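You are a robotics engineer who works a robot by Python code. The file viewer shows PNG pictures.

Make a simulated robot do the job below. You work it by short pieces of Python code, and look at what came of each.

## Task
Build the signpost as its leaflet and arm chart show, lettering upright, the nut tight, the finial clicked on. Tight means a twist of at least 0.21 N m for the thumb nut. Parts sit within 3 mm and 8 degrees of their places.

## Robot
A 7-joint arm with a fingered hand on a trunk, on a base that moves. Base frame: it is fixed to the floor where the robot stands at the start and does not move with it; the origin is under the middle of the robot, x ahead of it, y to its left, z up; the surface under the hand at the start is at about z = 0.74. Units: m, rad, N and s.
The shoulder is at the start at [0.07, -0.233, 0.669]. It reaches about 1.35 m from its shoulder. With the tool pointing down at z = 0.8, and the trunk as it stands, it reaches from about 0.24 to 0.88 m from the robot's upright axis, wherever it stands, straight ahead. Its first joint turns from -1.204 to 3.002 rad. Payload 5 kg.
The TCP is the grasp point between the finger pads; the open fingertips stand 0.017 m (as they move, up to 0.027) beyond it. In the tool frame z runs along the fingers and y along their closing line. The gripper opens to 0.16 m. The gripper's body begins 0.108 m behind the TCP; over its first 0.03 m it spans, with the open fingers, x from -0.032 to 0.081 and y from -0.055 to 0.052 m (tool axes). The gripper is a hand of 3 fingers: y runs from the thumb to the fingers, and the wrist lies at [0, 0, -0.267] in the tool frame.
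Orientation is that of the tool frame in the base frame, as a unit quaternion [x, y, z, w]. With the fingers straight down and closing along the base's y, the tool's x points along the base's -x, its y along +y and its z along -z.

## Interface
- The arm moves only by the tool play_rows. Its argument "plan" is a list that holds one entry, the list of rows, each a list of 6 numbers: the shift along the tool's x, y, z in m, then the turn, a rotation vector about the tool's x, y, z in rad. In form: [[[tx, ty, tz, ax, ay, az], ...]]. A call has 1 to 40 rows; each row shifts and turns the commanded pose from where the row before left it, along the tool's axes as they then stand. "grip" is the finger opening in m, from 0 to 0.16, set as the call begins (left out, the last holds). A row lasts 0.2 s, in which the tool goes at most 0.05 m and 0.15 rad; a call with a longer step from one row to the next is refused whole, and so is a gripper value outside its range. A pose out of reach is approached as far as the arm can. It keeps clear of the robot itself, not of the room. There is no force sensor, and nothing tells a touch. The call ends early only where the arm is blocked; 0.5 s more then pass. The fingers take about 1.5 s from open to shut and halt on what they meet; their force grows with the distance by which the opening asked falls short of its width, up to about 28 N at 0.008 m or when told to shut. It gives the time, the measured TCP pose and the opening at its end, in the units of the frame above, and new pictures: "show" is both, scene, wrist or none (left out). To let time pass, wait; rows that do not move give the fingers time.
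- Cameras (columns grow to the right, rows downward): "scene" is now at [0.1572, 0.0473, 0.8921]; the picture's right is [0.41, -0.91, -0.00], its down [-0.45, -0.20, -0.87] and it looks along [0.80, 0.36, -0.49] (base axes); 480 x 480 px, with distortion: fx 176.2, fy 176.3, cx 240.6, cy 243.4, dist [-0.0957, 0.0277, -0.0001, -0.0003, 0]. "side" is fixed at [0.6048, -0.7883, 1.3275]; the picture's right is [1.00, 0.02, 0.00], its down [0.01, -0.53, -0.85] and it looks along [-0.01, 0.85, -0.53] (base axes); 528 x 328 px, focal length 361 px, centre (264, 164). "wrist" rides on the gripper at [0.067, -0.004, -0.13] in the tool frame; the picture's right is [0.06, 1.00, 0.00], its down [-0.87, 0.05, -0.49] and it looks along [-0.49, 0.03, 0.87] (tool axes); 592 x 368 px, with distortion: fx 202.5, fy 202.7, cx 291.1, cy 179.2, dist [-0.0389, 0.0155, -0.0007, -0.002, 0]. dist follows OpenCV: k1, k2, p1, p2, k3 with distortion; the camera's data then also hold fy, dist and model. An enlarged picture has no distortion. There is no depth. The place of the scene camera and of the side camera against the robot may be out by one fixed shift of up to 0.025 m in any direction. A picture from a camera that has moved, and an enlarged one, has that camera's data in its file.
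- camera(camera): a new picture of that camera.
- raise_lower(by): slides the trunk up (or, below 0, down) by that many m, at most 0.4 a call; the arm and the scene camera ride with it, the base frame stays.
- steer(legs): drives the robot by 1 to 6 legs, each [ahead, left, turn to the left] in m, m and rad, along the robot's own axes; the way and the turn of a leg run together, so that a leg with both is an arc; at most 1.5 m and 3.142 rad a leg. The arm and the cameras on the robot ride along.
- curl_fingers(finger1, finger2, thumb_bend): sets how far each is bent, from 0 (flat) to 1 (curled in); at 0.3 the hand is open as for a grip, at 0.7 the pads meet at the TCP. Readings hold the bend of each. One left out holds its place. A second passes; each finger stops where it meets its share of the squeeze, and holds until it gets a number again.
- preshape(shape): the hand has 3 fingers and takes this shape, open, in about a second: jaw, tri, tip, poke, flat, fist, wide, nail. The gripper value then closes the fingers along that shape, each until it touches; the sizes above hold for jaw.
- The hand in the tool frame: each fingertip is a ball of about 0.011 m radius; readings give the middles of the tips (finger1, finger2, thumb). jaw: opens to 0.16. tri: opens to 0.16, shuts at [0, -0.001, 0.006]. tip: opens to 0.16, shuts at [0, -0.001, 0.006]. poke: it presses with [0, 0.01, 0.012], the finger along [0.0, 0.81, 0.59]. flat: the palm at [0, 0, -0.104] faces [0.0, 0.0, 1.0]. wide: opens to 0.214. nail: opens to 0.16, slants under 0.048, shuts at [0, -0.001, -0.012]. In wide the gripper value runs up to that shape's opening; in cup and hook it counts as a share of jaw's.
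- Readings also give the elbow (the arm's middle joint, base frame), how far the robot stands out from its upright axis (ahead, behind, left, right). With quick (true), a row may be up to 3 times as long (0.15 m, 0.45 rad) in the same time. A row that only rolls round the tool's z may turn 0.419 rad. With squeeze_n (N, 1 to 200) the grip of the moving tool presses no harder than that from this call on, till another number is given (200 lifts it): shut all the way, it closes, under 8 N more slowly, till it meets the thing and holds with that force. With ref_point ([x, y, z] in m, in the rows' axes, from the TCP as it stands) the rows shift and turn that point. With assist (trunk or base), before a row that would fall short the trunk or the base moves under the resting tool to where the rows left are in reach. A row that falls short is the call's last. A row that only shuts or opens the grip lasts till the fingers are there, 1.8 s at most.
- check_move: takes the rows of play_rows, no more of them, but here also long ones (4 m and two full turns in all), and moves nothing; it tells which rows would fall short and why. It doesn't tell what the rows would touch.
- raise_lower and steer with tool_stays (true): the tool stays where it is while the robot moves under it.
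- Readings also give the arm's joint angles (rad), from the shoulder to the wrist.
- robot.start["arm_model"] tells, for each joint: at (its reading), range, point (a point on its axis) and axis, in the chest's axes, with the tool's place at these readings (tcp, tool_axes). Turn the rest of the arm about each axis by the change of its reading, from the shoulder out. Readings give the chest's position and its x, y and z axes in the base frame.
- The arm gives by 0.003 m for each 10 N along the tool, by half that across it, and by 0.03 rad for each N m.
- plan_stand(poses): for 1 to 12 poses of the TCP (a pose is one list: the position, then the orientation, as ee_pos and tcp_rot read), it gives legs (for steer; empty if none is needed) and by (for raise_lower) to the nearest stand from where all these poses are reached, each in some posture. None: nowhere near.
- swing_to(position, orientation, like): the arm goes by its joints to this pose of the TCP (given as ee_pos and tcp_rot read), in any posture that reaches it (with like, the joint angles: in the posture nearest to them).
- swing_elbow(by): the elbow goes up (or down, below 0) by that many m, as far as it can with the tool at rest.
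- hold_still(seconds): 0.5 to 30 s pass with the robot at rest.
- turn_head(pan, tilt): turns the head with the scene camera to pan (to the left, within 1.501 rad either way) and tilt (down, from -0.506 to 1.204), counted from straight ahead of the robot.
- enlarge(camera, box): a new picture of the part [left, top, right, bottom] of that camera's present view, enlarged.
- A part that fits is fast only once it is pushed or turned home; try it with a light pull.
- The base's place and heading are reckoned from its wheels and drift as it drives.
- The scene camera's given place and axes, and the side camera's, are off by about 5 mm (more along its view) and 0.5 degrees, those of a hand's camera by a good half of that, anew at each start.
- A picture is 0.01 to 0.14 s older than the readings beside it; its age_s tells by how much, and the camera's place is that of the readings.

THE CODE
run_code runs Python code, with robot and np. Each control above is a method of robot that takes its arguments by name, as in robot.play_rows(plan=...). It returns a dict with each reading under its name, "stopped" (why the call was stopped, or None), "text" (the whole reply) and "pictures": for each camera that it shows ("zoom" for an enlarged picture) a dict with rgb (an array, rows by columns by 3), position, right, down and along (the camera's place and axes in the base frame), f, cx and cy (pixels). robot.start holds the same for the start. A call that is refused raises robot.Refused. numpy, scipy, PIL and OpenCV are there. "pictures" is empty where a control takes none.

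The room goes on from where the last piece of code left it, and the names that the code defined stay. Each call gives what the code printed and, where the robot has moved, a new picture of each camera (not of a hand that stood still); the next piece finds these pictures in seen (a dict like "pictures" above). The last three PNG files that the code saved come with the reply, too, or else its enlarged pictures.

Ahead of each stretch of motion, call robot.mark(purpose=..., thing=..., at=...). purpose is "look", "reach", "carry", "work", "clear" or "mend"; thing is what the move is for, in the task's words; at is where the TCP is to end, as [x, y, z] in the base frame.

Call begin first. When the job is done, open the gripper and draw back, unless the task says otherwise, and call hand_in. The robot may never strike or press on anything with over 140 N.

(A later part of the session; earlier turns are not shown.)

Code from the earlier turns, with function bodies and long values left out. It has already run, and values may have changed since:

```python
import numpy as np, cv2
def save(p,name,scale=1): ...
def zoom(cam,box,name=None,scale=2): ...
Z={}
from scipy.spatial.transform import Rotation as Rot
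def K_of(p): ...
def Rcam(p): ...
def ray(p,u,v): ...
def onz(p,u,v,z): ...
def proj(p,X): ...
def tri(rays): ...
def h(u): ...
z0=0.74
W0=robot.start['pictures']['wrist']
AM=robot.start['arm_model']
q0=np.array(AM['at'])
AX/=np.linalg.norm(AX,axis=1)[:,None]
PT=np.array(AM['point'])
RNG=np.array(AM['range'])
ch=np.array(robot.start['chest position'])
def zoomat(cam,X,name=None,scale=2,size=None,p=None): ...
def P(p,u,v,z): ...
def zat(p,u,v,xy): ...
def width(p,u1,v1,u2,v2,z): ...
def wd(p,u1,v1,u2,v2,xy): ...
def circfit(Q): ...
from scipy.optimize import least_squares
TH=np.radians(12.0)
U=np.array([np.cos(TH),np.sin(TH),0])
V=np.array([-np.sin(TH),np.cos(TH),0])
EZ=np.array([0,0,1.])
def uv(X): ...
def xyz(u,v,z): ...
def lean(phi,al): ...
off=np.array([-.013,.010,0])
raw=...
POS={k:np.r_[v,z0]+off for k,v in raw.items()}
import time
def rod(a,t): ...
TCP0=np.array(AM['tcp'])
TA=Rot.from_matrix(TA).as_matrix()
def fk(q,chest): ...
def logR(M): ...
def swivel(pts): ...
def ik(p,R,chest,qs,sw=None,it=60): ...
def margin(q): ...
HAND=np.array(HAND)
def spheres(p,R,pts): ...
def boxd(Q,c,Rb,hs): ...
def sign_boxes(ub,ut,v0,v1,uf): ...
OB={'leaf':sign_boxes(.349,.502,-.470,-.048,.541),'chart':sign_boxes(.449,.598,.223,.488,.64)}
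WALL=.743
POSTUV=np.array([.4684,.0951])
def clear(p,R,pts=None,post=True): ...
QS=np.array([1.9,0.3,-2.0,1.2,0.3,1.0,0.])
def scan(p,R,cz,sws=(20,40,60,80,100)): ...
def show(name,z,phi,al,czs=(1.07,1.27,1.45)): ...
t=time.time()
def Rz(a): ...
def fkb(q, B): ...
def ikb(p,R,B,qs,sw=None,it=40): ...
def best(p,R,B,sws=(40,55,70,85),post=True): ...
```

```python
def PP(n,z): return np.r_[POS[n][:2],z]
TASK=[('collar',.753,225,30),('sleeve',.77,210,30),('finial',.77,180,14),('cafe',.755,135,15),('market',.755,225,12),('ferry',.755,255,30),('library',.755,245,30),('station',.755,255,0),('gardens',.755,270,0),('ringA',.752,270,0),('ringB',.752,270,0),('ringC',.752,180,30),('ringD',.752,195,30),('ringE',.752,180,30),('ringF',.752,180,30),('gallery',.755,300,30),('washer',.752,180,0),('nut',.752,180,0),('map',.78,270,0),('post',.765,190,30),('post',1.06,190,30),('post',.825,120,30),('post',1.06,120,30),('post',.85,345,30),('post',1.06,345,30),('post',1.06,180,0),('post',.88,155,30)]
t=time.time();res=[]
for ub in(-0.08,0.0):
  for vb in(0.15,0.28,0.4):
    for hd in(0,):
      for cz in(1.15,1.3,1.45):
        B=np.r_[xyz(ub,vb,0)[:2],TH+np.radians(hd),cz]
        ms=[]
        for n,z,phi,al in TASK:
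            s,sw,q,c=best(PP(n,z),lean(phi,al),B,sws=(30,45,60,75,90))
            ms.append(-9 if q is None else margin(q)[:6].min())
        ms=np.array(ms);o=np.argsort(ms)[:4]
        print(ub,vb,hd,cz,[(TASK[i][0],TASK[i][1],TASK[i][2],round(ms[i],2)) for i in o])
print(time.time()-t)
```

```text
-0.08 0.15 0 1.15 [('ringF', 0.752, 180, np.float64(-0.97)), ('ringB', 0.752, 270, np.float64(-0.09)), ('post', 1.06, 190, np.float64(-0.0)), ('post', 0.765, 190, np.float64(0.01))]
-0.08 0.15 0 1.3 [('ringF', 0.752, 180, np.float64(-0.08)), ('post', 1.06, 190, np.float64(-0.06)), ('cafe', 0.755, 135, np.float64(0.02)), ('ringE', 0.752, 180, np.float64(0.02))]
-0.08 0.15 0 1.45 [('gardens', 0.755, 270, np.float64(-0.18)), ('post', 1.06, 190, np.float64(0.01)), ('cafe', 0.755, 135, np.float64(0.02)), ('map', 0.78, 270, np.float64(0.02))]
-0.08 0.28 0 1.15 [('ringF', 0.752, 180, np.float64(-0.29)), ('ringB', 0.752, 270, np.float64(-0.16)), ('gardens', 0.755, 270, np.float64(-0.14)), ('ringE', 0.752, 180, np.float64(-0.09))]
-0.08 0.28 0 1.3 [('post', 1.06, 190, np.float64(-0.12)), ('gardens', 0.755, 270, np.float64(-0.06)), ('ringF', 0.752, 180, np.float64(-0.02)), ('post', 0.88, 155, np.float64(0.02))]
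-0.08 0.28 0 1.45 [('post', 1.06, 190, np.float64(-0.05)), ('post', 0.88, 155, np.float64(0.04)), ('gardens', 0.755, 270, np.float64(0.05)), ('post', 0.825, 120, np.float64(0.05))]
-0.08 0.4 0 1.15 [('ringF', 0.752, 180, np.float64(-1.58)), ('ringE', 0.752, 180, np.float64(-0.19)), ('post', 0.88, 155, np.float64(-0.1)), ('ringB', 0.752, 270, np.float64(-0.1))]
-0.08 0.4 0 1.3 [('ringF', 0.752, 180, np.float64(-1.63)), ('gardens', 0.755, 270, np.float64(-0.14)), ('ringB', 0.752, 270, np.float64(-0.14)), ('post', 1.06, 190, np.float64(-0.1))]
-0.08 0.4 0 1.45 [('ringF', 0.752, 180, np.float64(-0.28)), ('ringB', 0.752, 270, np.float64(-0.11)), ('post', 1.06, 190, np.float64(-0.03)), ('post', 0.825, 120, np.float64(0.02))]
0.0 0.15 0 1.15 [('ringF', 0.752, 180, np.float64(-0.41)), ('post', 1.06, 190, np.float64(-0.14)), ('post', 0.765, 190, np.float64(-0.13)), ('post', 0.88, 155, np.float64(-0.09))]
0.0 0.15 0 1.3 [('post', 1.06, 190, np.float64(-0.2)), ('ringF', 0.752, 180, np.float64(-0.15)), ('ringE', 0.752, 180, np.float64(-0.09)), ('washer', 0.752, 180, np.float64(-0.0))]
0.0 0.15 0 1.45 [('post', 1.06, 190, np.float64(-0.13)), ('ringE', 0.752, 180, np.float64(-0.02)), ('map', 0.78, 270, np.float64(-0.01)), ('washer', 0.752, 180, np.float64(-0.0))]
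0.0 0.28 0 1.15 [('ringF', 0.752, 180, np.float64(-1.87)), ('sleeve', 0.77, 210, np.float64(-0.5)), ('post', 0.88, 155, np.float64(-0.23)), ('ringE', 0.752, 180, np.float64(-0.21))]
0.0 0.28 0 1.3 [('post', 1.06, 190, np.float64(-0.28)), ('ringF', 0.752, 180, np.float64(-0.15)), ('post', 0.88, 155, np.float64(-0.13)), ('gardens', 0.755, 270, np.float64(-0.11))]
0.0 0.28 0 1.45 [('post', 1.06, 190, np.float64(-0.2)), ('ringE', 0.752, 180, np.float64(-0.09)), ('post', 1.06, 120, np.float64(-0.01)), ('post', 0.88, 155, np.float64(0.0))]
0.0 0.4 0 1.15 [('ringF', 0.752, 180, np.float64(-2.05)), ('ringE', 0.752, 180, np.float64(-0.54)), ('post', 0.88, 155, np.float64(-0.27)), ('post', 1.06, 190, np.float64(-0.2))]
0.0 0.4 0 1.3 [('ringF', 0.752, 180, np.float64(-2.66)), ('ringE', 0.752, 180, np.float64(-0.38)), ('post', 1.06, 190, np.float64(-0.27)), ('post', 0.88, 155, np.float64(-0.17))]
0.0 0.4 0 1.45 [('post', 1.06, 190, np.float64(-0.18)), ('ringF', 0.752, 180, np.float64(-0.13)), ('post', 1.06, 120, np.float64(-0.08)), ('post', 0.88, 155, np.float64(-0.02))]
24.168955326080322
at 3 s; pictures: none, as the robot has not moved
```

```python
import os; print(os.cpu_count())
SW=(35,50,65,80,95,110)
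def msc(p,R,B):
    q=QS.copy();bs=(-9,None)
    for sw in SW:
        q,e=ikb(p,R,B,q,np.radians(sw),it=25)
        if e>1e-3 or margin(q)[:6].min()<-.8:q=QS.copy();continue
        m=margin(q)[:6].min()
        if m>bs[0]:
            pts=fkb(q,B)[2]
            S=np.array([np.r_[pts[5]+(pts[4]-pts[5])*t,.06] for t in(.5,1)]+[np.r_[pts[4]+(pts[3]-pts[4])*t,.062] for t in np.linspace(0.1,1,8)])
            Q=np.c_[S[:,:3]@U,S[:,:3]@V,S[:,2]];c=min((boxd(Q,*OB[k][0])-S[:,3]).min() for k in OB)
            m=min(m,c/.03*.3)
            if m>bs[0]:bs=(m,sw)
    return bs
TASK=[('collar',.753,225,30),('sleeve',.77,210,30),('finial',.77,180,14),('cafe',.755,135,15),('ferry',.755,255,30),('library',.755,250,30),('gardens',.755,270,0),('ringB',.752,270,0),('ringD',.752,195,30),('ringE',.752,215,30),('ringF',.752,215,30),('gallery',.755,300,30),('washer',.752,180,0),('map',.78,270,0),('post',.765,215,30),('post',1.06,215,30),('post',.825,120,30),('post',1.06,120,30),('post',.85,345,30),('post',1.06,345,30),('post',1.06,180,0),('post',1.06,160,30)]
t=time.time()
for ub,vb,hd in [(-.1,.1,25),(-.1,.25,0),(-.1,.25,25),(-.2,.15,25),(-.2,.25,0),(-.2,.1,45),(-.05,.1,25),(-.15,0,45)]:
      for cz in(1.3,1.45,1.58):
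        B=np.r_[xyz(ub,vb,0)[:2],TH+np.radians(hd),cz]
        r_=[msc(PP(n,z),lean(phi,al),B) for n,z,phi,al in TASK];ms=np.array([a[0] for a in r_]);o=np.argsort(ms)[:5]
        print(ub,vb,hd,cz,' '.join(f'{TASK[i][0]}/{TASK[i][1]}/{TASK[i][2]}:{ms[i]:.2f}' for i in o))
print(time.time()-t)
```

```text
2
-0.1 0.1 25 1.3 post/1.06/215:-0.19 library/0.755/250:-0.18 ringF/0.752/215:-0.11 post/1.06/160:-0.11 post/0.765/215:0.06
-0.1 0.1 25 1.45 ringB/0.752/270:-0.13 post/1.06/215:-0.12 post/1.06/160:-0.04 sleeve/0.77/210:-0.03 post/1.06/120:0.09
-0.1 0.1 25 1.58 sleeve/0.77/210:-0.19 post/1.06/215:0.04 post/1.06/160:0.05 post/0.825/120:0.07 post/1.06/120:0.12
-0.1 0.25 0 1.3 ringF/0.752/215:-0.22 post/1.06/215:-0.04 post/1.06/160:-0.03 ringD/0.752/195:0.10 post/0.825/120:0.10
-0.1 0.25 0 1.45 post/1.06/215:0.03 post/1.06/160:0.04 ringD/0.752/195:0.09 post/0.825/120:0.13 collar/0.753/225:0.14
-0.1 0.25 0 1.58 ringD/0.752/195:0.07 post/0.825/120:0.07 post/1.06/120:0.12 collar/0.753/225:0.13 post/1.06/160:0.16
-0.1 0.25 25 1.3 post/1.06/215:-0.46 ringD/0.752/195:-0.26 post/1.06/160:-0.25 post/1.06/120:-0.09 ringF/0.752/215:-0.07
-0.1 0.25 25 1.45 post/1.06/160:-0.18 library/0.755/250:-0.16 ringF/0.752/215:-0.15 post/1.06/215:-0.15 finial/0.77/180:-0.05
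-0.1 0.25 25 1.58 ringF/0.752/215:-0.21 sleeve/0.77/210:-0.11 post/1.06/160:-0.03 post/1.06/215:0.02 post/1.06/120:0.06
-0.2 0.15 25 1.3 finial/0.77/180:-0.27 ringB/0.752/270:-0.10 post/1.06/215:-0.02 ringF/0.752/215:0.01 post/1.06/160:0.02
-0.2 0.15 25 1.45 ringF/0.752/215:-0.20 post/1.06/215:0.05 post/1.06/120:0.08 post/1.06/160:0.09 ringD/0.752/195:0.11
-0.2 0.15 25 1.58 post/1.06/160:0.09 ringD/0.752/195:0.11 cafe/0.755/135:0.12 post/1.06/120:0.13 post/0.825/120:0.13
-0.2 0.25 0 1.3 ringD/0.752/195:0.06 collar/0.753/225:0.12 cafe/0.755/135:0.14 post/0.825/120:0.14 map/0.78/270:0.17
-0.2 0.25 0 1.45 ringD/0.752/195:0.05 cafe/0.755/135:0.09 post/1.06/120:0.11 collar/0.753/225:0.13 post/0.825/120:0.16
-0.2 0.25 0 1.58 cafe/0.755/135:-9.00 ringD/0.752/195:0.03 collar/0.753/225:0.13 post/0.825/120:0.14 post/1.06/120:0.16
-0.2 0.1 45 1.3 ferry/0.755/255:-0.28 post/0.765/215:-0.22 post/1.06/215:-0.20 post/1.06/345:-0.20 post/1.06/180:-0.18
-0.2 0.1 45 1.45 ringF/0.752/215:-0.19 post/1.06/160:-0.11 post/1.06/215:-0.06 post/1.06/120:-0.05 collar/0.753/225:-0.02
-0.2 0.1 45 1.58 ringF/0.752/215:-0.34 collar/0.753/225:-0.12 library/0.755/250:-0.04 post/1.06/160:-0.01 post/1.06/120:0.03
-0.05 0.1 25 1.3 post/1.06/215:-0.28 collar/0.753/225:-0.25 post/1.06/160:-0.19 ringF/0.752/215:-0.17 post/1.06/180:-0.02
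-0.05 0.1 25 1.45 post/1.06/215:-0.21 post/1.06/160:-0.11 ringB/0.752/270:-0.08 finial/0.77/180:-0.04 post/1.06/180:0.02
-0.05 0.1 25 1.58 sleeve/0.77/210:-0.10 post/1.06/215:-0.03 post/1.06/160:-0.01 post/0.825/120:0.04 post/1.06/120:0.13
-0.15 0 45 1.3 ringD/0.752/195:-0.25 post/1.06/215:-0.18 ringF/0.752/215:-0.16 gardens/0.755/270:-0.08 post/1.06/160:-0.07
-0.15 0 45 1.45 ringF/0.752/215:-0.39 post/1.06/215:-0.11 collar/0.753/225:-0.09 post/1.06/160:0.00 library/0.755/250:0.06
-0.15 0 45 1.58 library/0.755/250:-0.10 sleeve/0.77/210:0.02 post/1.06/215:0.06 post/1.06/160:0.07 ringB/0.752/270:0.09
30.019415140151978
at 3 s; pictures: none, as the robot has not moved
```

```python
SW=(30,40,50,60,70,80,95)
TASK[8]=('ringD',.752,172,28)
t=time.time()
for ub,vb,hd in [(-.15,.25,-12),(-.15,.33,-12),(-.2,.3,-12),(-.15,.25,0),(-.2,.2,0),(-.2,.3,0),(-.12,.33,-25)]:
      for cz in(1.2,1.3,1.4):
        B=np.r_[xyz(ub,vb,0)[:2],TH+np.radians(hd),cz]
        r_=[msc(PP(n,z),lean(phi,al),B) for n,z,phi,al in TASK];ms=np.array([a[0] for a in r_]);o=np.argsort(ms)[:6]
        print(ub,vb,hd,cz,' '.join(f'{TASK[i][0]}/{TASK[i][1]}/{TASK[i][2]}:{ms[i]:.2f}' for i in o))
print(time.time()-t)
```

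```text
-0.15 0.25 -12 1.2 cafe/0.755/135:-0.03 map/0.78/270:0.01 washer/0.752/180:0.05 ringF/0.752/215:0.07 collar/0.753/225:0.11 sleeve/0.77/210:0.17
-0.15 0.25 -12 1.3 cafe/0.755/135:-0.04 map/0.78/270:-0.00 washer/0.752/180:0.03 collar/0.753/225:0.12 sleeve/0.77/210:0.17 post/1.06/215:0.18
-0.15 0.25 -12 1.4 cafe/0.755/135:-0.10 map/0.78/270:0.02 washer/0.752/180:0.08 collar/0.753/225:0.13 sleeve/0.77/210:0.18 post/0.825/120:0.19
-0.15 0.33 -12 1.2 cafe/0.755/135:0.09 collar/0.753/225:0.10 map/0.78/270:0.13 ringE/0.752/215:0.14 ringF/0.752/215:0.16 washer/0.752/180:0.16
-0.15 0.33 -12 1.3 cafe/0.755/135:0.09 collar/0.753/225:0.12 map/0.78/270:0.14 post/0.825/120:0.16 post/1.06/160:0.16 ringD/0.752/172:0.16
-0.15 0.33 -12 1.4 cafe/0.755/135:0.09 map/0.78/270:0.12 collar/0.753/225:0.13 ringD/0.752/172:0.16 washer/0.752/180:0.16 post/1.06/160:0.18
-0.2 0.3 -12 1.2 cafe/0.755/135:0.00 map/0.78/270:0.08 collar/0.753/225:0.09 washer/0.752/180:0.12 ringD/0.752/172:0.17 sleeve/0.77/210:0.17
-0.2 0.3 -12 1.3 cafe/0.755/135:-0.02 map/0.78/270:0.08 collar/0.753/225:0.13 washer/0.752/180:0.13 ringD/0.752/172:0.15 post/0.825/120:0.17
-0.2 0.3 -12 1.4 cafe/0.755/135:-0.12 map/0.78/270:0.07 washer/0.752/180:0.12 collar/0.753/225:0.13 ringD/0.752/172:0.14 sleeve/0.77/210:0.19
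-0.15 0.25 0 1.2 ringF/0.752/215:-0.12 ringE/0.752/215:0.08 post/1.06/215:0.10 post/1.06/160:0.10 collar/0.753/225:0.12 cafe/0.755/135:0.15
-0.15 0.25 0 1.3 post/1.06/215:0.07 post/1.06/160:0.08 post/0.825/120:0.12 ringF/0.752/215:0.13 collar/0.753/225:0.13 cafe/0.755/135:0.17
-0.15 0.25 0 1.4 post/1.06/215:0.10 post/1.06/160:0.10 collar/0.753/225:0.13 post/0.825/120:0.17 cafe/0.755/135:0.17 sleeve/0.77/210:0.18
-0.2 0.2 0 1.2 ringF/0.752/215:0.03 cafe/0.755/135:0.06 collar/0.753/225:0.12 map/0.78/270:0.13 washer/0.752/180:0.16 sleeve/0.77/210:0.17
-0.2 0.2 0 1.3 cafe/0.755/135:0.04 collar/0.753/225:0.13 map/0.78/270:0.13 post/0.825/120:0.15 ringF/0.752/215:0.16 washer/0.752/180:0.17
-0.2 0.2 0 1.4 cafe/0.755/135:-0.10 map/0.78/270:0.11 collar/0.753/225:0.14 washer/0.752/180:0.15 sleeve/0.77/210:0.18 post/0.825/120:0.18
-0.2 0.3 0 1.2 ringF/0.752/215:0.06 collar/0.753/225:0.10 post/0.825/120:0.13 ringE/0.752/215:0.15 cafe/0.755/135:0.15 post/1.06/345:0.16
-0.2 0.3 0 1.3 collar/0.753/225:0.12 post/0.825/120:0.15 post/1.06/160:0.16 cafe/0.755/135:0.17 ringD/0.752/172:0.17 sleeve/0.77/210:0.17
-0.2 0.3 0 1.4 collar/0.753/225:0.13 post/1.06/120:0.15 ringD/0.752/172:0.16 post/0.825/120:0.17 sleeve/0.77/210:0.18 post/1.06/160:0.19
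-0.12 0.33 -25 1.2 cafe/0.755/135:-0.11 map/0.78/270:-0.07 washer/0.752/180:-0.03 collar/0.753/225:0.10 ringD/0.752/172:0.17 sleeve/0.77/210:0.17
-0.12 0.33 -25 1.3 cafe/0.755/135:-0.12 map/0.78/270:-0.05 washer/0.752/180:-0.03 collar/0.753/225:0.13 ringD/0.752/172:0.15 sleeve/0.77/210:0.18
-0.12 0.33 -25 1.4 cafe/0.755/135:-0.16 map/0.78/270:-0.05 washer/0.752/180:0.02 collar/0.753/225:0.13 ringD/0.752/172:0.14 sleeve/0.77/210:0.19
22.990633010864258
at 3 s; pictures: none, as the robot has not moved
```

```python
Z['w0_nut']=zoom('wrist',[240,80,339,142]); Z['w0_ringE']=zoom('wrist',[200,115,299,177]); Z['w0_wash']=zoom('wrist',[360,80,459,142]); Z['w0_gal']=zoom('wrist',[250,100,349,162]); Z['w0_ringF']=zoom('wrist',[10,105,109,167])
def brief(r):
    print('t',r['t'],'stopped',r['stopped'],'pos',r['ee_pos'],'uv',uv(np.array(r['ee_pos'])),'rot',r['tcp_rot'],'grip',r['grip_width'])
    q=np.array(r['joint angles']);print(' q',q,'margin %.2f J%d'%(margin(q).min(),margin(q).argmin()+1),'sw %.0f'%np.degrees(swivel(fk(q,np.zeros(3))[2])),'chest',r['chest position'],'base',r['robot x, y, heading'])
    global LAST; LAST=r
robot.mark(purpose='reach',thing='stand in reach of the post and all parts',at=[0.2535,0.4082,0.9838])
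r=robot.steer(legs=[[-0.230,0.278,float(TH)]],tool_stays=True); brief(r)
```

```text
t 6.4 stopped None pos [0.2537, 0.4068, 0.9857] uv [0.3327 0.3452 0.9857] rot [-0.002, 1.0, 0.001, -0.001] grip 0.1599
 q [ 2.979 -0.152 -2.201  1.347  1.48   1.614 -2.213] margin -0.01 J5 sw 3 chest [-0.0828, 0.0962, 0.6689] base [-0.0823, 0.0957, 0.075]
at 6 s; pictures: scene, wrist, side, 036_zoom.png, 037_zoom.png, 038_zoom.png
```

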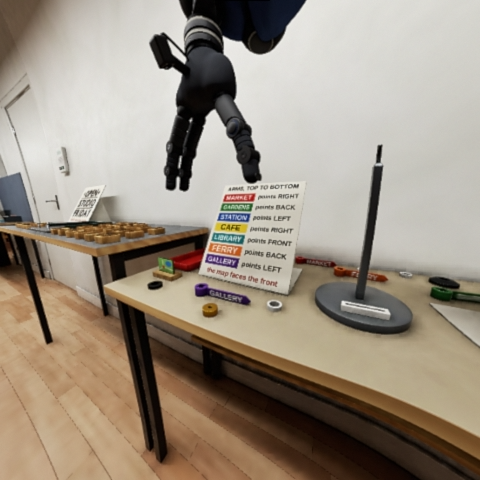

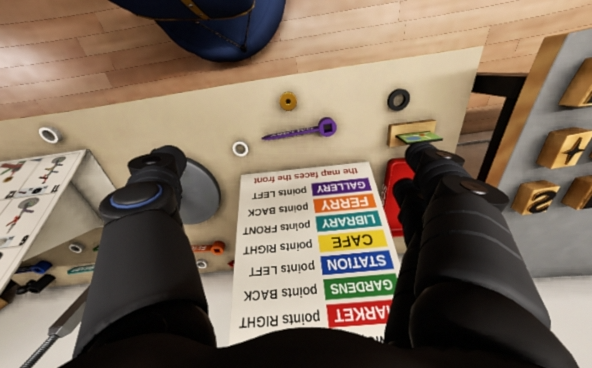

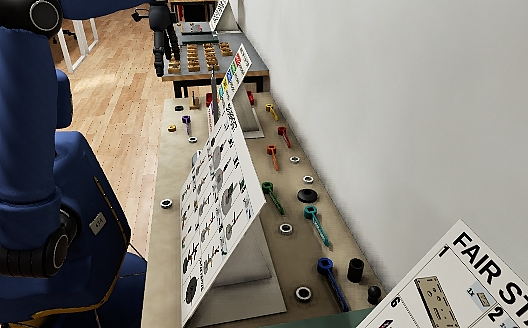

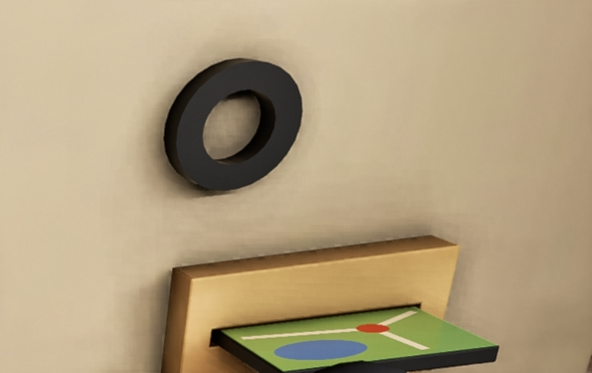

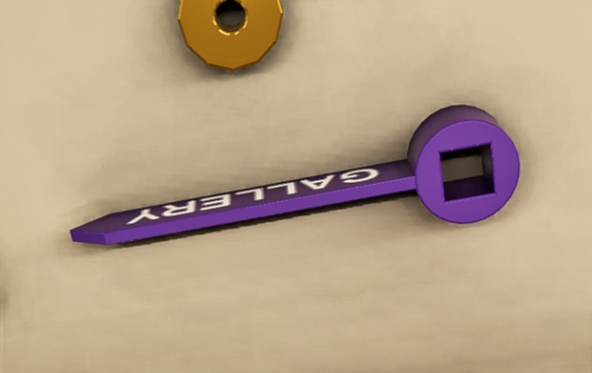

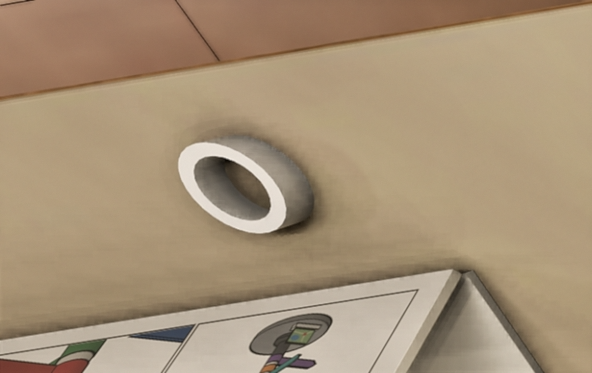

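```python
print(r['text'][:400])
S2=r['pictures']['scene']
Z['top2']=zoomat('scene',[0.451,0.18,1.015],p=S2); Z['base2']=zoomat('scene',[0.42,0.18,0.76],p=S2,size=100); Z['map2']=zoomat('scene',[0.29,0.6,0.77],p=S2,size=80); Z['nut2']=zoomat('scene',[0.29,0.39,0.75],p=S2,size=90)
Z['hand3']=zoom('scene',[130,0,330,200],'a.png',2); R_hand3=r
r=robot.raise_lower(by=0.4,tool_stays=True); brief(r)
def leg_to(r,tx,ty,th):
    x,y,hd=r['robot x, y, heading'];t=th-hd;d=Rz(-hd-t/2)[:2,:2]@np.array([tx-x,ty-y]);s=np.sinc(t/2/np.pi);return [float(d[0]/s),float(d[1]/s),float(t)]
BT=xyz(-.2,.3,0)
r=robot.steer(legs=[leg_to(r,BT[0],BT[1],TH)],tool_stays=True); brief(r)
```

```text
t: 6.4
ee_pos: [0.2537, 0.4068, 0.9857]
tcp_rot: [-0.002, 1.0, 0.001, -0.001]
grip_width: 0.1599
shape: jaw
bend: [0.3, 0.3, 0.3]
fingertips: [[0.0145, 0.09, 0.0067], [-0.0152, 0.0898, 0.0059], [0.0003, -0.0924, 0.0045]]
joint angles: [2.979, -0.152, -2.201, 1.347, 1.48, 1.614, -2.213]
elbow: [0.1044, -0.0061, 1.2062]
trunk travel left (down, up): [-0.059, 0.881]
robot x, y, heading: [-0.0823, 0.0
t 8.2 stopped None pos [0.254, 0.4071, 0.986] uv [0.3331 0.3454 0.986 ] rot [-0.002, 1.0, 0.001, -0.001] grip 0.1599
 q [ 2.978 -0.15  -2.199  1.346  1.477  1.616 -2.213] margin -0.01 J1 sw 4 chest [-0.0828, 0.0962, 0.6689] base [-0.0822, 0.0956, 0.075]
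t 10.0 stopped None pos [0.2534, 0.409, 0.9877] uv [0.3329 0.3474 0.9877] rot [-0.002, 1.0, -0.002, -0.003] grip 0.1599
 q [ 2.967 -0.112 -2.246  1.375  1.47   1.637 -2.255] margin -0.00 J5 sw 5 chest [-0.1076, 0.1206, 0.6673] base [-0.1058, 0.1219, 0.093]
at 10 s; pictures: scene, wrist, side, a.png
```

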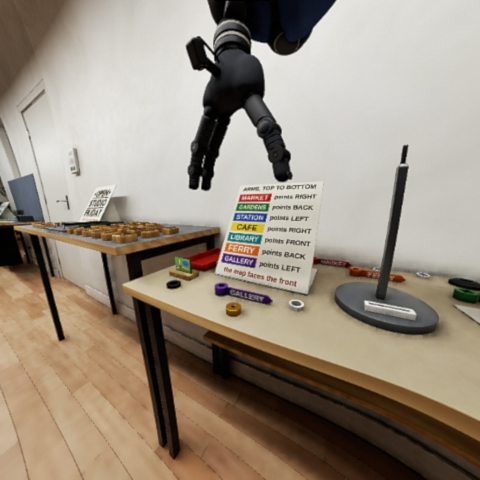

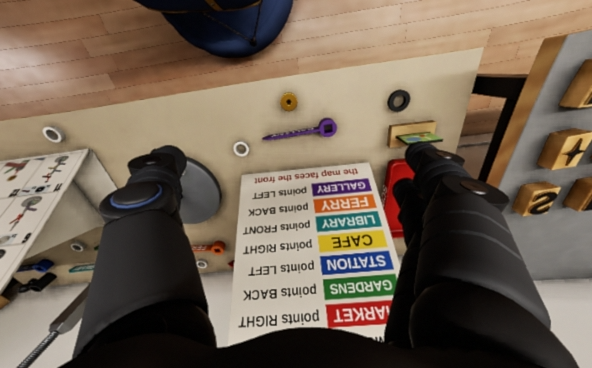

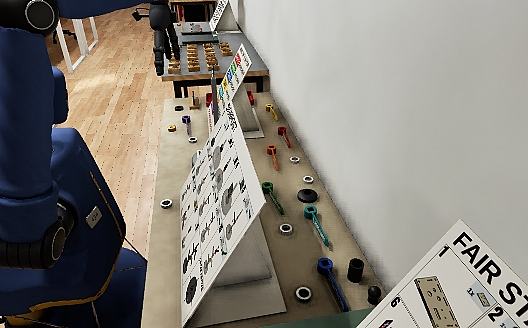

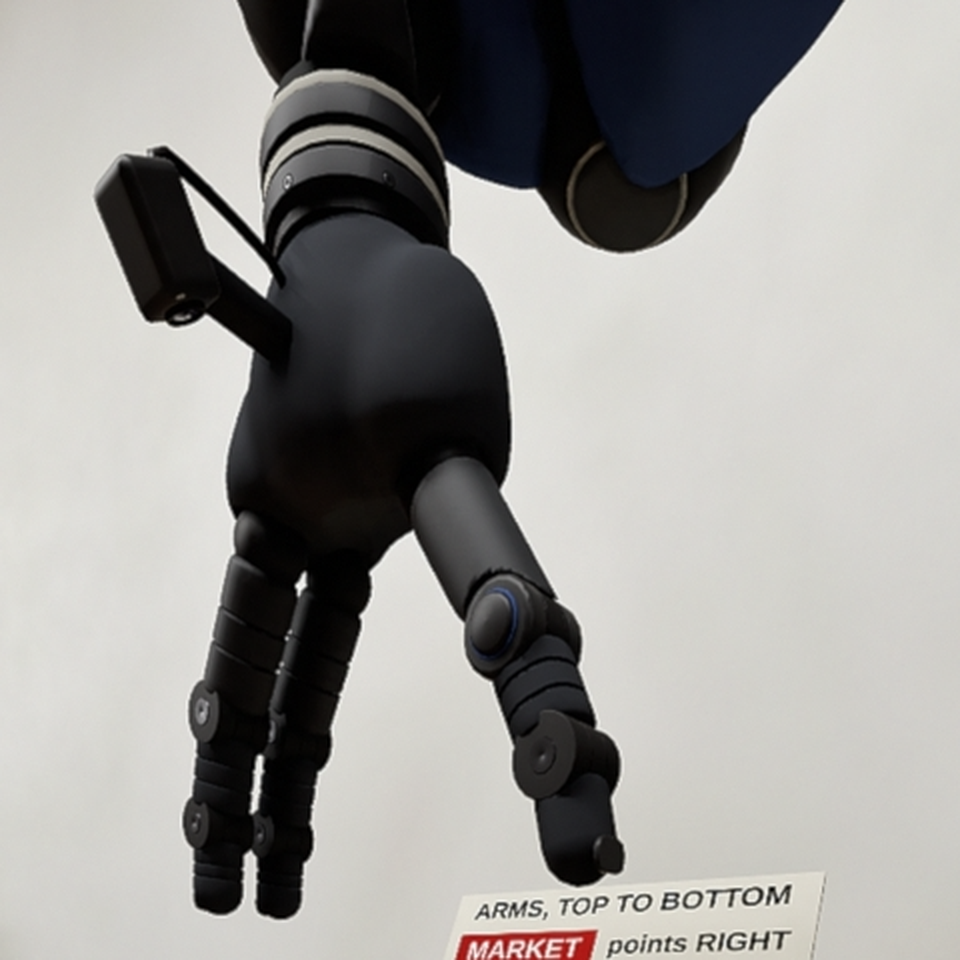

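```python
S3=r['pictures']['scene']
Z['wallfoot']=zoom('scene',[130,300,330,440],'a.png',2)
Z['wallfoot_s']=zoom('side',[215,55,303,110],'b.png',2)
```

```text
at 10 s; pictures: a.png, b.png
```

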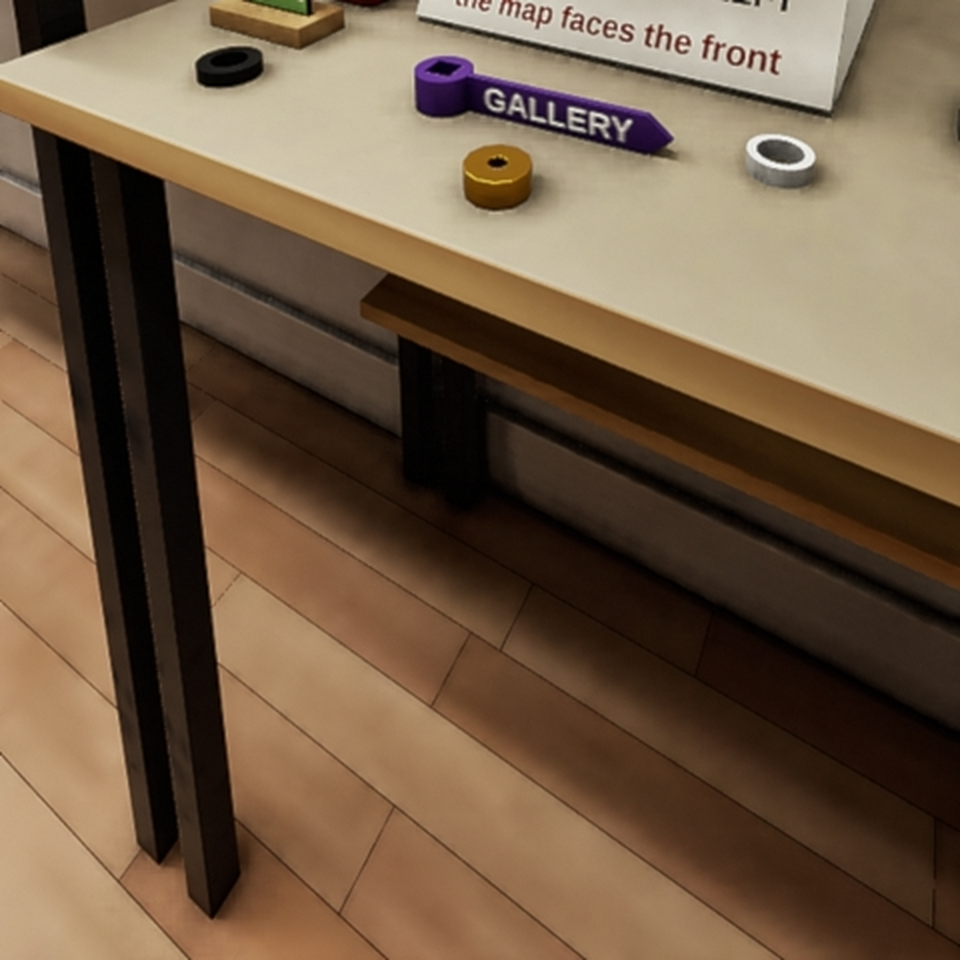

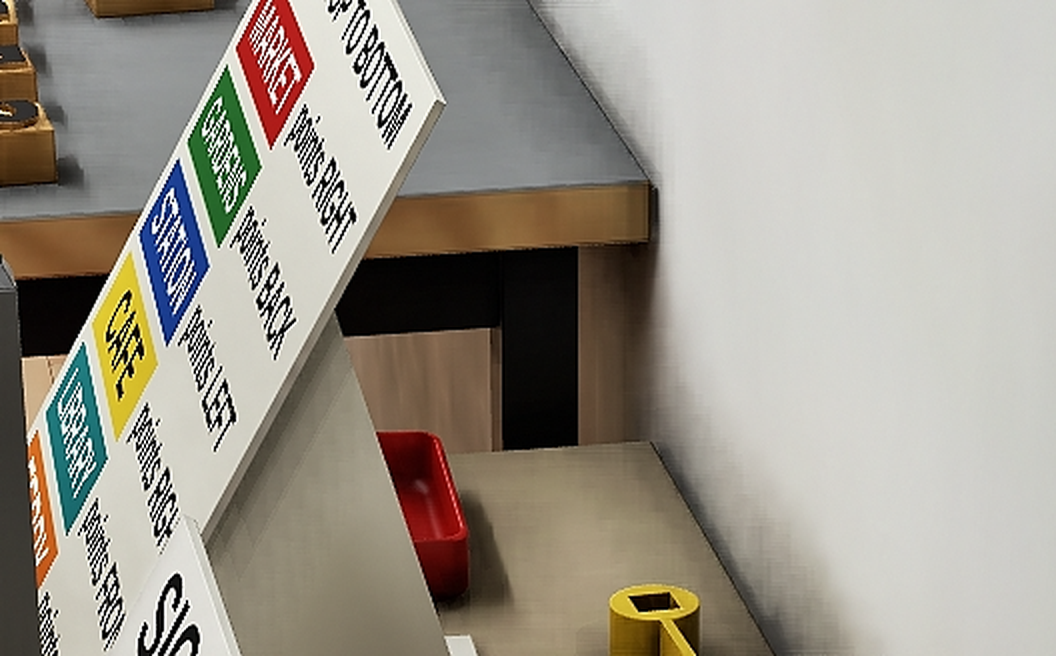

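```python
p=Z['wallfoot']
for a in[(300,392),(700,603),(900,706),(20,240)]: print(uv(P(p,*a,0)))
for a in[(213,917),(160,865),(455,510)]: print('leg',uv(P(p,*a,0)))
print('edge',uv(P(p,450,252,z0)),uv(P(p,900,470,z0)))
robot.mark(purpose='reach',thing='stand in reach of the post and all parts',at=[0.10,0.58,1.69])
r=robot.steer(legs=[leg_to(r,BT[0],BT[1],TH)]); brief(r)
S4=r['pictures']['scene']
r=robot.raise_lower(by=0.36); r=robot.raise_lower(by=0.34); brief(r)
```

```text
[ 0.7531  0.9175 -0.    ]
[0.7505 0.3398 0.    ]
[0.7518 0.1441 0.    ]
[0.7632 1.6149 0.    ]
leg [0.3492 0.6209 0.    ]
leg [0.3488 0.6835 0.    ]
leg [0.7131 0.6295 0.    ]
edge [0.286  0.3343 0.74  ] [0.2689 0.184  0.74  ]
t 11.9 stopped None pos [0.0658, 0.5808, 0.9871] uv [0.1851 0.5544 0.9871] rot [-0.062, 0.998, -0.003, -0.004] grip 0.1599
 q [ 2.965 -0.11  -2.244  1.375  1.468  1.639 -2.255] margin -0.00 J5 sw 6 chest [-0.2597, 0.2511, 0.6696] base [-0.2576, 0.2542, 0.214]
t 21.5 stopped None pos [0.0699, 0.5783, 1.6866] uv [0.1886 0.5511 1.6866] rot [-0.062, 0.998, -0.003, -0.005] grip 0.1599
 q [ 2.965 -0.11  -2.243  1.375  1.466  1.639 -2.255] margin 0.00 J5 sw 6 chest [-0.2573, 0.2497, 1.3677] base [-0.2572, 0.2538, 0.214]
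at 21 s; pictures: scene, wrist, side
```

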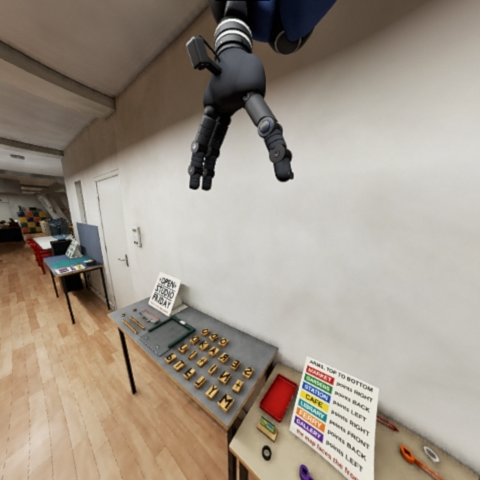

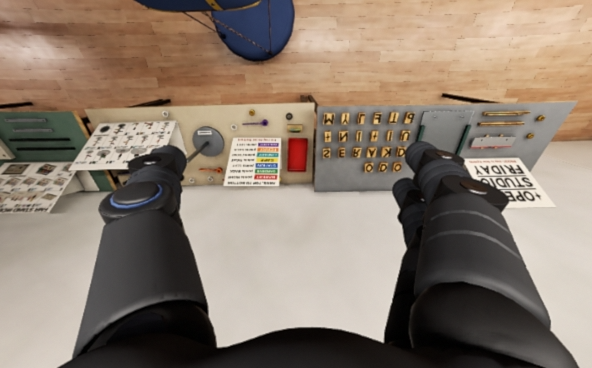

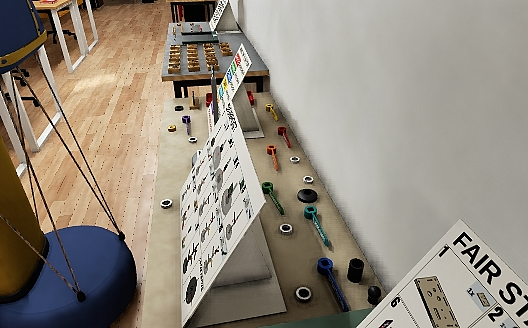

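```python
robot.mark(purpose='look',thing='post and parts',at=list(map(float,r['ee_pos'])))
r=robot.turn_head(pan=-0.15,tilt=0.9); brief(r); S5=r['pictures']['scene']
def Bof(r): 
    c=r['chest position'];a=np.array(r['chest axes']);return np.array([c[0],c[1],np.arctan2(a[0][1],a[0][0]),c[2]])
B=Bof(r);print(B)
def fam(p,R,B,post=True):
    out=[]
    for sw in range(20,111,10):
        found=[]
        for q5,q6 in[(0.3,0.8),(1.0,0.3),(-0.8,1.0),(0.8,1.9),(-.8,1.9)]:
            q,e=ikb(p,R,B,[1.8,0.3,-2.2,1.2,q5,q6,0],np.radians(sw))
            if e<1e-3 and margin(q)[:6].min()>0 and not any(np.abs(q-f)[:6].max()<.05 for f in found): found.append(q)
        for q in found:
            pts=fkb(q,B)[2];c=clear(p,R,pts,post)
            print(f'  sw{sw} q',np.round(q,2),'m %.2f'%margin(q).min(),{k:int(v*1000) for k,v in c.items()},'elbow',np.round(uv(pts[3]),2))
for n,z,phi,al in[('collar',1.08,225,30),('collar',.753,225,30),('collar',.753,135,30),('post',1.06,215,30),('post',.765,215,30),('post',1.06,215,0)]:
    print(n,z,phi,al);fam(PP(n,z),lean(phi,al),B)
```

```text
t 23.0 stopped None pos [0.0683, 0.5808, 1.6867] uv [0.1876 0.5539 1.6867] rot [-0.062, 0.998, -0.003, -0.004] grip 0.1599
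 q [ 2.967 -0.11  -2.243  1.377  1.466  1.639 -2.255] margin 0.00 J1 sw 6 chest [-0.2565, 0.2507, 1.3677] base [-0.2572, 0.2538, 0.214]
[-0.2565  0.2507  0.2125  1.3677]
collar 1.08 225 30
  sw60 q [ 2.21  0.96 -2.52  1.65 -0.59  0.37 -0.  ] m 0.05 {'leaf': 149, 'chart': 341, 'wall': 17, 'post': 259} elbow [ 0.16 -0.38  1.54]
  sw70 q [ 2.07  1.04 -2.26  1.64 -0.76  0.31 -0.09] m 0.30 {'leaf': 149, 'chart': 341, 'wall': 17, 'post': 259} elbow [ 0.16 -0.4   1.49]
  sw80 q [ 1.87  1.09 -1.95  1.62 -0.93  0.25 -0.17] m 0.54 {'leaf': 149, 'chart': 341, 'wall': 17, 'post': 259} elbow [ 0.15 -0.42  1.44]
  sw90 q [ 1.64  1.11 -1.61  1.6  -1.09  0.17 -0.24] m 0.38 {'leaf': 149, 'chart': 341, 'wall': 17, 'post': 259} elbow [ 0.16 -0.42  1.38]
  sw100 q [ 1.4   1.09 -1.26  1.58 -1.23  0.08 -0.3 ] m 0.23 {'leaf': 149, 'chart': 341, 'wall': 17, 'post': 259} elbow [ 0.16 -0.42  1.33]
  sw110 q [ 1.21  1.04 -0.95  1.55 -1.37 -0.01 -0.35] m 0.09 {'leaf': 149, 'chart': 341, 'wall': 17, 'post': 259} elbow [ 0.17 -0.4   1.28]
collar 0.753 225 30
  sw50 q [ 1.61  0.89 -2.38  1.42 -0.27  0.22 -0.11] m 0.18 {'leaf': 7, 'chart': 343, 'wall': 17, 'post': 244} elbow [ 0.25 -0.35  1.35]
  sw60 q [ 1.49  0.95 -2.14  1.41 -0.43  0.18 -0.23] m 0.43 {'leaf': 8, 'chart': 343, 'wall': 17, 'post': 244} elbow [ 0.22 -0.37  1.32]
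  sw70 q [ 1.33  0.99 -1.86  1.4  -0.57  0.14 -0.34] m 0.70 {'leaf': 10, 'chart': 343, 'wall': 17, 'post': 244} elbow [ 0.2  -0.38  1.27]
  sw80 q [ 1.16  1.   -1.57  1.38 -0.71  0.07 -0.45] m 0.75 {'leaf': 11, 'chart': 343, 'wall': 17, 'post': 244} elbow [ 0.18 -0.39  1.23]
  sw90 q [ 0.98  0.98 -1.28  1.36 -0.84 -0.   -0.55] m 0.62 {'leaf': 12, 'chart': 343, 'wall': 17, 'post': 244} elbow [ 0.16 -0.38  1.18]
  sw100 q [ 0.83  0.94 -1.    1.34 -0.96 -0.09 -0.64] m 0.50 {'leaf': 10, 'chart': 343, 'wall': 17, 'post': 244} elbow [ 0.15 -0.37  1.14]
  sw110 q [ 0.71  0.88 -0.76  1.32 -1.07 -0.19 -0.73] m 0.39 {'leaf': 2, 'chart': 343, 'wall': 17, 'post': 244} elbow [ 0.14 -0.35  1.1 ]
collar 0.753 135 30
  sw50 q [ 1.63  0.61 -2.39  1.51 -0.87 -0.42  1.71] m 0.18 {'leaf': 29, 'chart': 203, 'wall': 17, 'post': 108} elbow [ 0.35 -0.23  1.37]
  sw60 q [ 1.54  0.68 -2.18  1.49 -0.96 -0.5   1.62] m 0.38 {'leaf': 29, 'chart': 207, 'wall': 17, 'post': 113} elbow [ 0.33 -0.26  1.33]
  sw70 q [ 1.42  0.74 -1.96  1.48 -1.05 -0.59  1.53] m 0.42 {'leaf': 29, 'chart': 212, 'wall': 17, 'post': 118} elbow [ 0.3  -0.29  1.28]
  sw80 q [ 1.28  0.78 -1.72  1.47 -1.12 -0.69  1.43] m 0.34 {'leaf': 29, 'chart': 212, 'wall': 17, 'post': 119} elbow [ 0.28 -0.3   1.24]
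  sw90 q [ 1.13  0.79 -1.47  1.45 -1.2  -0.79  1.34] m 0.27 {'leaf': 29, 'chart': 212, 'wall': 17, 'post': 119} elbow [ 0.26 -0.3   1.19]
  sw100 q [ 0.98  0.77 -1.22  1.44 -1.26 -0.9   1.25] m 0.21 {'leaf': 25, 'chart': 212, 'wall': 17, 'post': 119} elbow [ 0.23 -0.3   1.14]
  sw110 q [ 0.85  0.74 -0.98  1.43 -1.31 -1.01  1.15] m 0.16 {'leaf': 9, 'chart': 212, 'wall': 17, 'post': 119} elbow [ 0.21 -0.29  1.09]
post 1.06 215 30
  sw60 q [ 2.26  0.88 -2.47  2.33 -0.64 -0.23  0.64] m 0.10 {'leaf': 110, 'chart': 172, 'wall': 236, 'post': 33} elbow [ 0.18 -0.35  1.58]
  sw70 q [ 2.1   0.98 -2.23  2.32 -0.81 -0.24  0.62] m 0.19 {'leaf': 110, 'chart': 172, 'wall': 236, 'post': 33} elbow [ 0.18 -0.38  1.52]
  sw80 q [ 1.87  1.05 -1.93  2.32 -0.97 -0.26  0.6 ] m 0.19 {'leaf': 110, 'chart': 172, 'wall': 236, 'post': 33} elbow [ 0.17 -0.4   1.45]
  sw90 q [ 1.6   1.07 -1.58  2.32 -1.14 -0.28  0.58] m 0.20 {'leaf': 110, 'chart': 172, 'wall': 236, 'post': 33} elbow [ 0.17 -0.41  1.37]
  sw100 q [ 1.32  1.05 -1.23  2.31 -1.31 -0.3   0.56] m 0.16 {'leaf': 110, 'chart': 172, 'wall': 236, 'post': 33} elbow [ 0.18 -0.4   1.3 ]
post 0.765 215 30
  sw50 q [ 1.67  0.81 -2.49  2.08 -0.24 -0.51  0.28] m 0.08 {'leaf': 48, 'chart': 84, 'wall': 236, 'post': 10} elbow [ 0.28 -0.32  1.38]
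  sw60 q [ 1.53  0.9  -2.27  2.07 -0.37 -0.52  0.21] m 0.30 {'leaf': 48, 'chart': 84, 'wall': 236, 'post': 10} elbow [ 0.24 -0.36  1.33]
  sw70 q [ 1.34  0.98 -2.    2.07 -0.5  -0.54  0.15] m 0.44 {'leaf': 48, 'chart': 84, 'wall': 236, 'post': 10} elbow [ 0.2  -0.38  1.27]
  sw80 q [ 1.1   1.02 -1.68  2.06 -0.63 -0.57  0.08] m 0.45 {'leaf': 48, 'chart': 84, 'wall': 236, 'post': 10} elbow [ 0.16 -0.39  1.21]
  sw90 q [ 0.85  1.01 -1.35  2.06 -0.76 -0.6   0.01] m 0.45 {'leaf': 48, 'chart': 84, 'wall': 236, 'post': 10} elbow [ 0.12 -0.39  1.15]
  sw100 q [ 0.62  0.97 -1.04  2.05 -0.89 -0.64 -0.05] m 0.46 {'leaf': 48, 'chart': 84, 'wall': 236, 'post': 10} elbow [ 0.09 -0.38  1.1 ]
  sw110 q [ 0.44  0.89 -0.77  2.04 -1.02 -0.69 -0.11] m 0.44 {'leaf': 48, 'chart': 84, 'wall': 236, 'post': 10} elbow [ 0.06 -0.35  1.04]
post 1.06 215 0
  sw50 q [ 2.25  0.56 -2.42  2.08 -0.92  0.29  0.77] m 0.14 {'leaf': 120, 'chart': 167, 'wall': 217, 'post': 37} elbow [ 0.27 -0.21  1.65]
  sw60 q [ 2.14  0.65 -2.24  2.07 -1.1   0.25  0.73] m 0.33 {'leaf': 120, 'chart': 167, 'wall': 217, 'post': 37} elbow [ 0.28 -0.25  1.6 ]
  sw70 q [ 2.    0.71 -2.03  2.06 -1.27  0.2   0.7 ] m 0.20 {'leaf': 120, 'chart': 167, 'wall': 217, 'post': 37} elbow [ 0.29 -0.28  1.54]
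  sw80 q [ 1.83  0.76 -1.8   2.05 -1.44  0.15  0.67] m 0.03 {'leaf': 120, 'chart': 167, 'wall': 217, 'post': 37} elbow [ 0.29 -0.29  1.47]
at 23 s; pictures: scene, wrist, side
```

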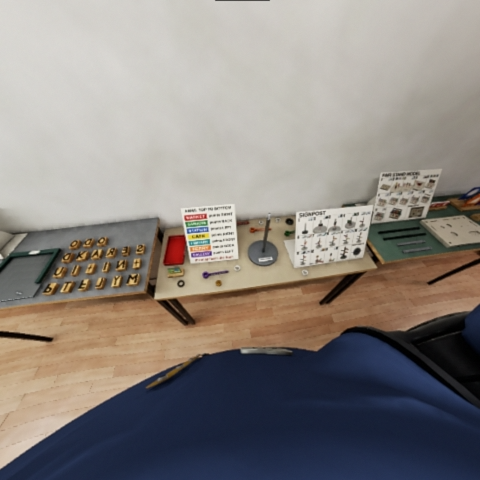

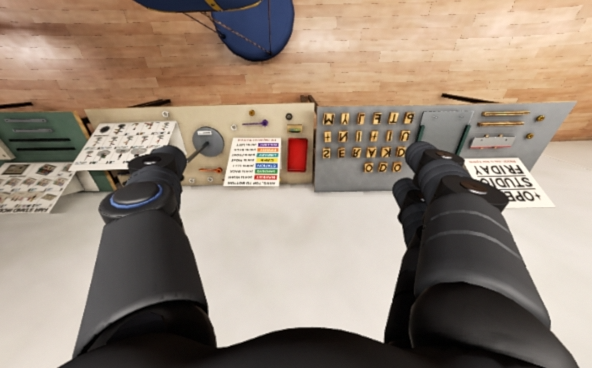

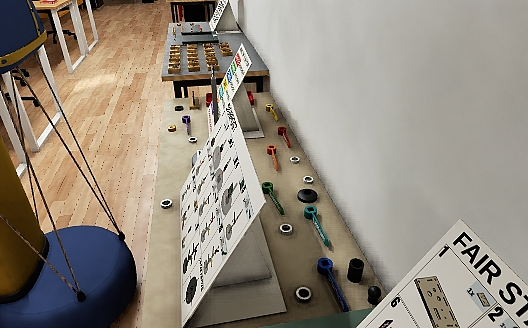

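```python
Z['post5']=zoomat('scene',[0.44,0.19,0.86],p=S5); Z['left5']=zoomat('scene',[0.28,0.46,0.75],p=S5); Z['right5']=zoomat('scene',[0.36,0.0,0.75],p=S5)
W5=robot.camera(camera='wrist')['pictures']['wrist']; R5=r
Z['w5a']=zoomat('wrist',[0.40,0.3,0.76],p=W5); Z['w5b']=zoomat('wrist',[0.3,0.5,0.76],p=W5)
def quat(R): return [float(x) for x in Rot.from_matrix(R).as_quat()]
def Rof(r): return Rot.from_quat(r['tcp_rot']).as_matrix()
pT=xyz(.54,.03,1.2);RT=lean(200,5)
fam(pT,RT,B)
qT,e=ikb(pT,RT,B,[2.1,.7,-2.2,1.8,-1,.3,0],np.radians(60));print(qT,e)
qa=np.array(r['joint angles'])
for t in np.linspace(0,1,11):
    p,R,pts,_=fkb(qa+(qT-qa)*t,B);print(round(t,1),uv(p),np.round(R[:,2],2),{k:int(v*1000) for k,v in clear(p,R,pts).items()})
robot.mark(purpose='reach',thing='collar',at=[float(x) for x in PP('collar',.757)])
r=robot.preshape(shape='tip'); print(r['text'][:330])
```

```text
sw50 q [ 2.46  0.61 -2.49  1.94 -0.96  0.47  0.84] m 0.07 {'leaf': 198, 'chart': 254, 'wall': 160, 'post': 167} elbow [ 0.19 -0.24  1.72]
  sw60 q [ 2.36  0.7  -2.3   1.93 -1.14  0.42  0.79] m 0.26 {'leaf': 198, 'chart': 254, 'wall': 160, 'post': 167} elbow [ 0.21 -0.27  1.67]
  sw70 q [ 2.22  0.77 -2.09  1.91 -1.31  0.36  0.75] m 0.16 {'leaf': 198, 'chart': 254, 'wall': 160, 'post': 167} elbow [ 0.22 -0.3   1.61]
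[ 2.3567  0.6964 -2.3027  1.9295 -1.1375  0.4195  0.7866] 2.751232998246324e-07
0.0 [0.1848 0.5526 1.6854] [-0.   -0.01 -1.  ] {'leaf': 934, 'chart': 787, 'wall': 429, 'post': 811}
0.1 [0.2038 0.5524 1.6814] [-0.19  0.09 -0.98] {'leaf': 932, 'chart': 768, 'wall': 387, 'post': 803}
0.2 [0.2418 0.5534 1.6756] [-0.33  0.22 -0.92] {'leaf': 916, 'chart': 736, 'wall': 347, 'post': 783}
0.3 [0.298  0.5477 1.6615] [-0.38  0.36 -0.85] {'leaf': 869, 'chart': 693, 'wall': 308, 'post': 738}
0.4 [0.3673 0.5284 1.6332] [-0.36  0.49 -0.79] {'leaf': 811, 'chart': 639, 'wall': 247, 'post': 685}
0.5 [0.4407 0.4903 1.5869] [-0.28  0.58 -0.76] {'leaf': 741, 'chart': 576, 'wall': 172, 'post': 617}
0.6 [0.5074 0.4311 1.5221] [-0.17  0.61 -0.77] {'leaf': 655, 'chart': 505, 'wall': 139, 'post': 534}
0.7 [0.5568 0.3513 1.4427] [-0.05  0.57 -0.82] {'leaf': 560, 'chart': 426, 'wall': 122, 'post': 440}
0.8 [0.5805 0.2541 1.3559] [ 0.04  0.45 -0.89] {'leaf': 454, 'chart': 342, 'wall': 103, 'post': 342}
0.9 [0.5746 0.1448 1.2716] [ 0.08  0.27 -0.96] {'leaf': 321, 'chart': 268, 'wall': 113, 'post': 244}
1.0 [0.5401 0.03   1.2   ] [ 0.07  0.05 -1.  ] {'leaf': 198, 'chart': 254, 'wall': 160, 'post': 167}
t: 23.9
ee_pos: [0.0682, 0.5808, 1.6868]
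tcp_rot: [-0.062, 0.998, -0.003, -0.004]
grip_width: 0.1599
shape: tip
bend: [0.3, 0.3, 0.3]
fingertips: [[0.0145, 0.09, 0.0067], [-0.0152, 0.0898, 0.0059], [0.0003, -0.0924, 0.0045]]
joint angles: [2.967, -0.11, -2.243, 1.377, 1.466, 1.639, -2.255]
elbow: [-0.0421, 0.1489, 1.9124]
trunk
at 24 s; pictures: scene, wrist, side, 059_zoom.png, 061_zoom.png, 062_zoom.png
```

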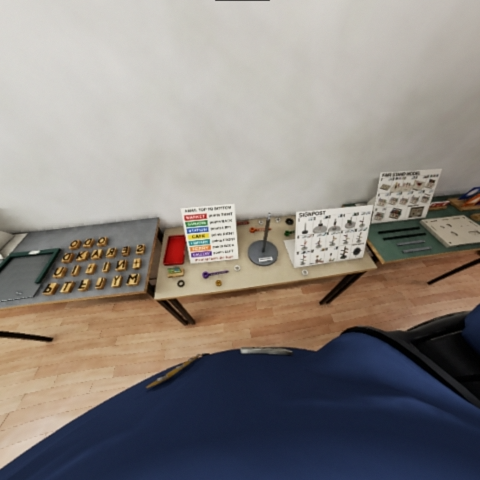

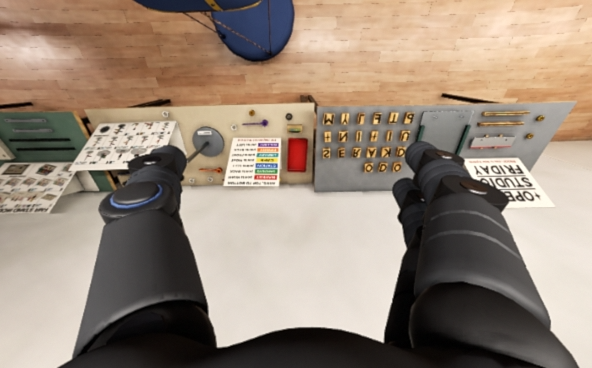

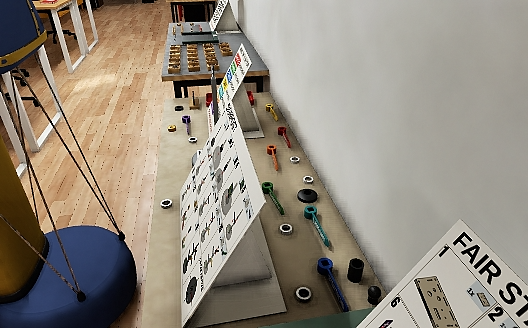

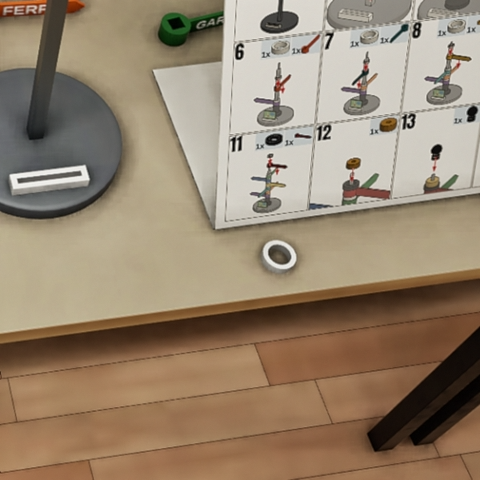

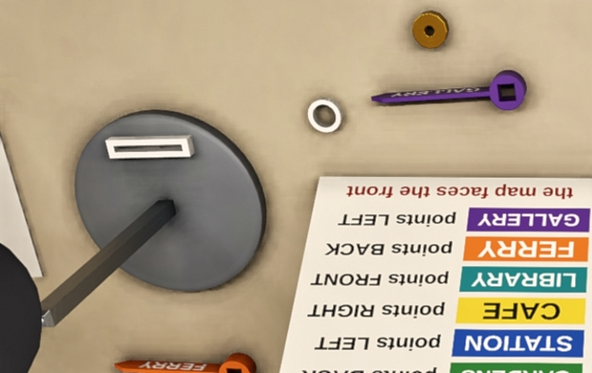

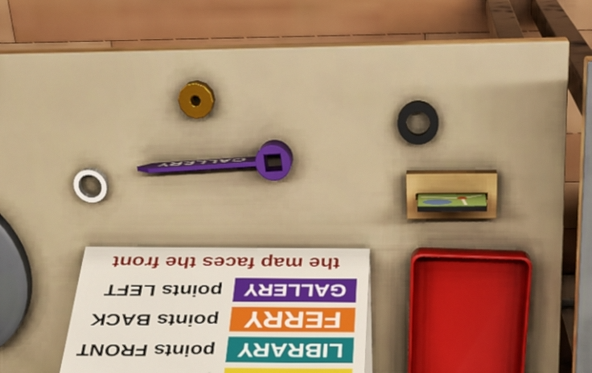

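```python
try:
    r=robot.swing_to(position=[float(x) for x in pT],orientation=quat(RT),like=[float(x) for x in qT]); brief(r)
except robot.Refused as e: print('refused',e)
```

```text
t 29.9 stopped None pos [0.5224, 0.1419, 1.2] uv [0.5405 0.0302 1.2   ] rot [-0.276, 0.96, 0.013, 0.041] grip 0.1599
 q [ 2.335  0.709 -2.258  1.936 -1.171  0.403  0.789] margin 0.30 J5 sw 62 chest [-0.2535, 0.2465, 1.3705] base [-0.2572, 0.2538, 0.214]
at 30 s; pictures: scene, wrist, side
```

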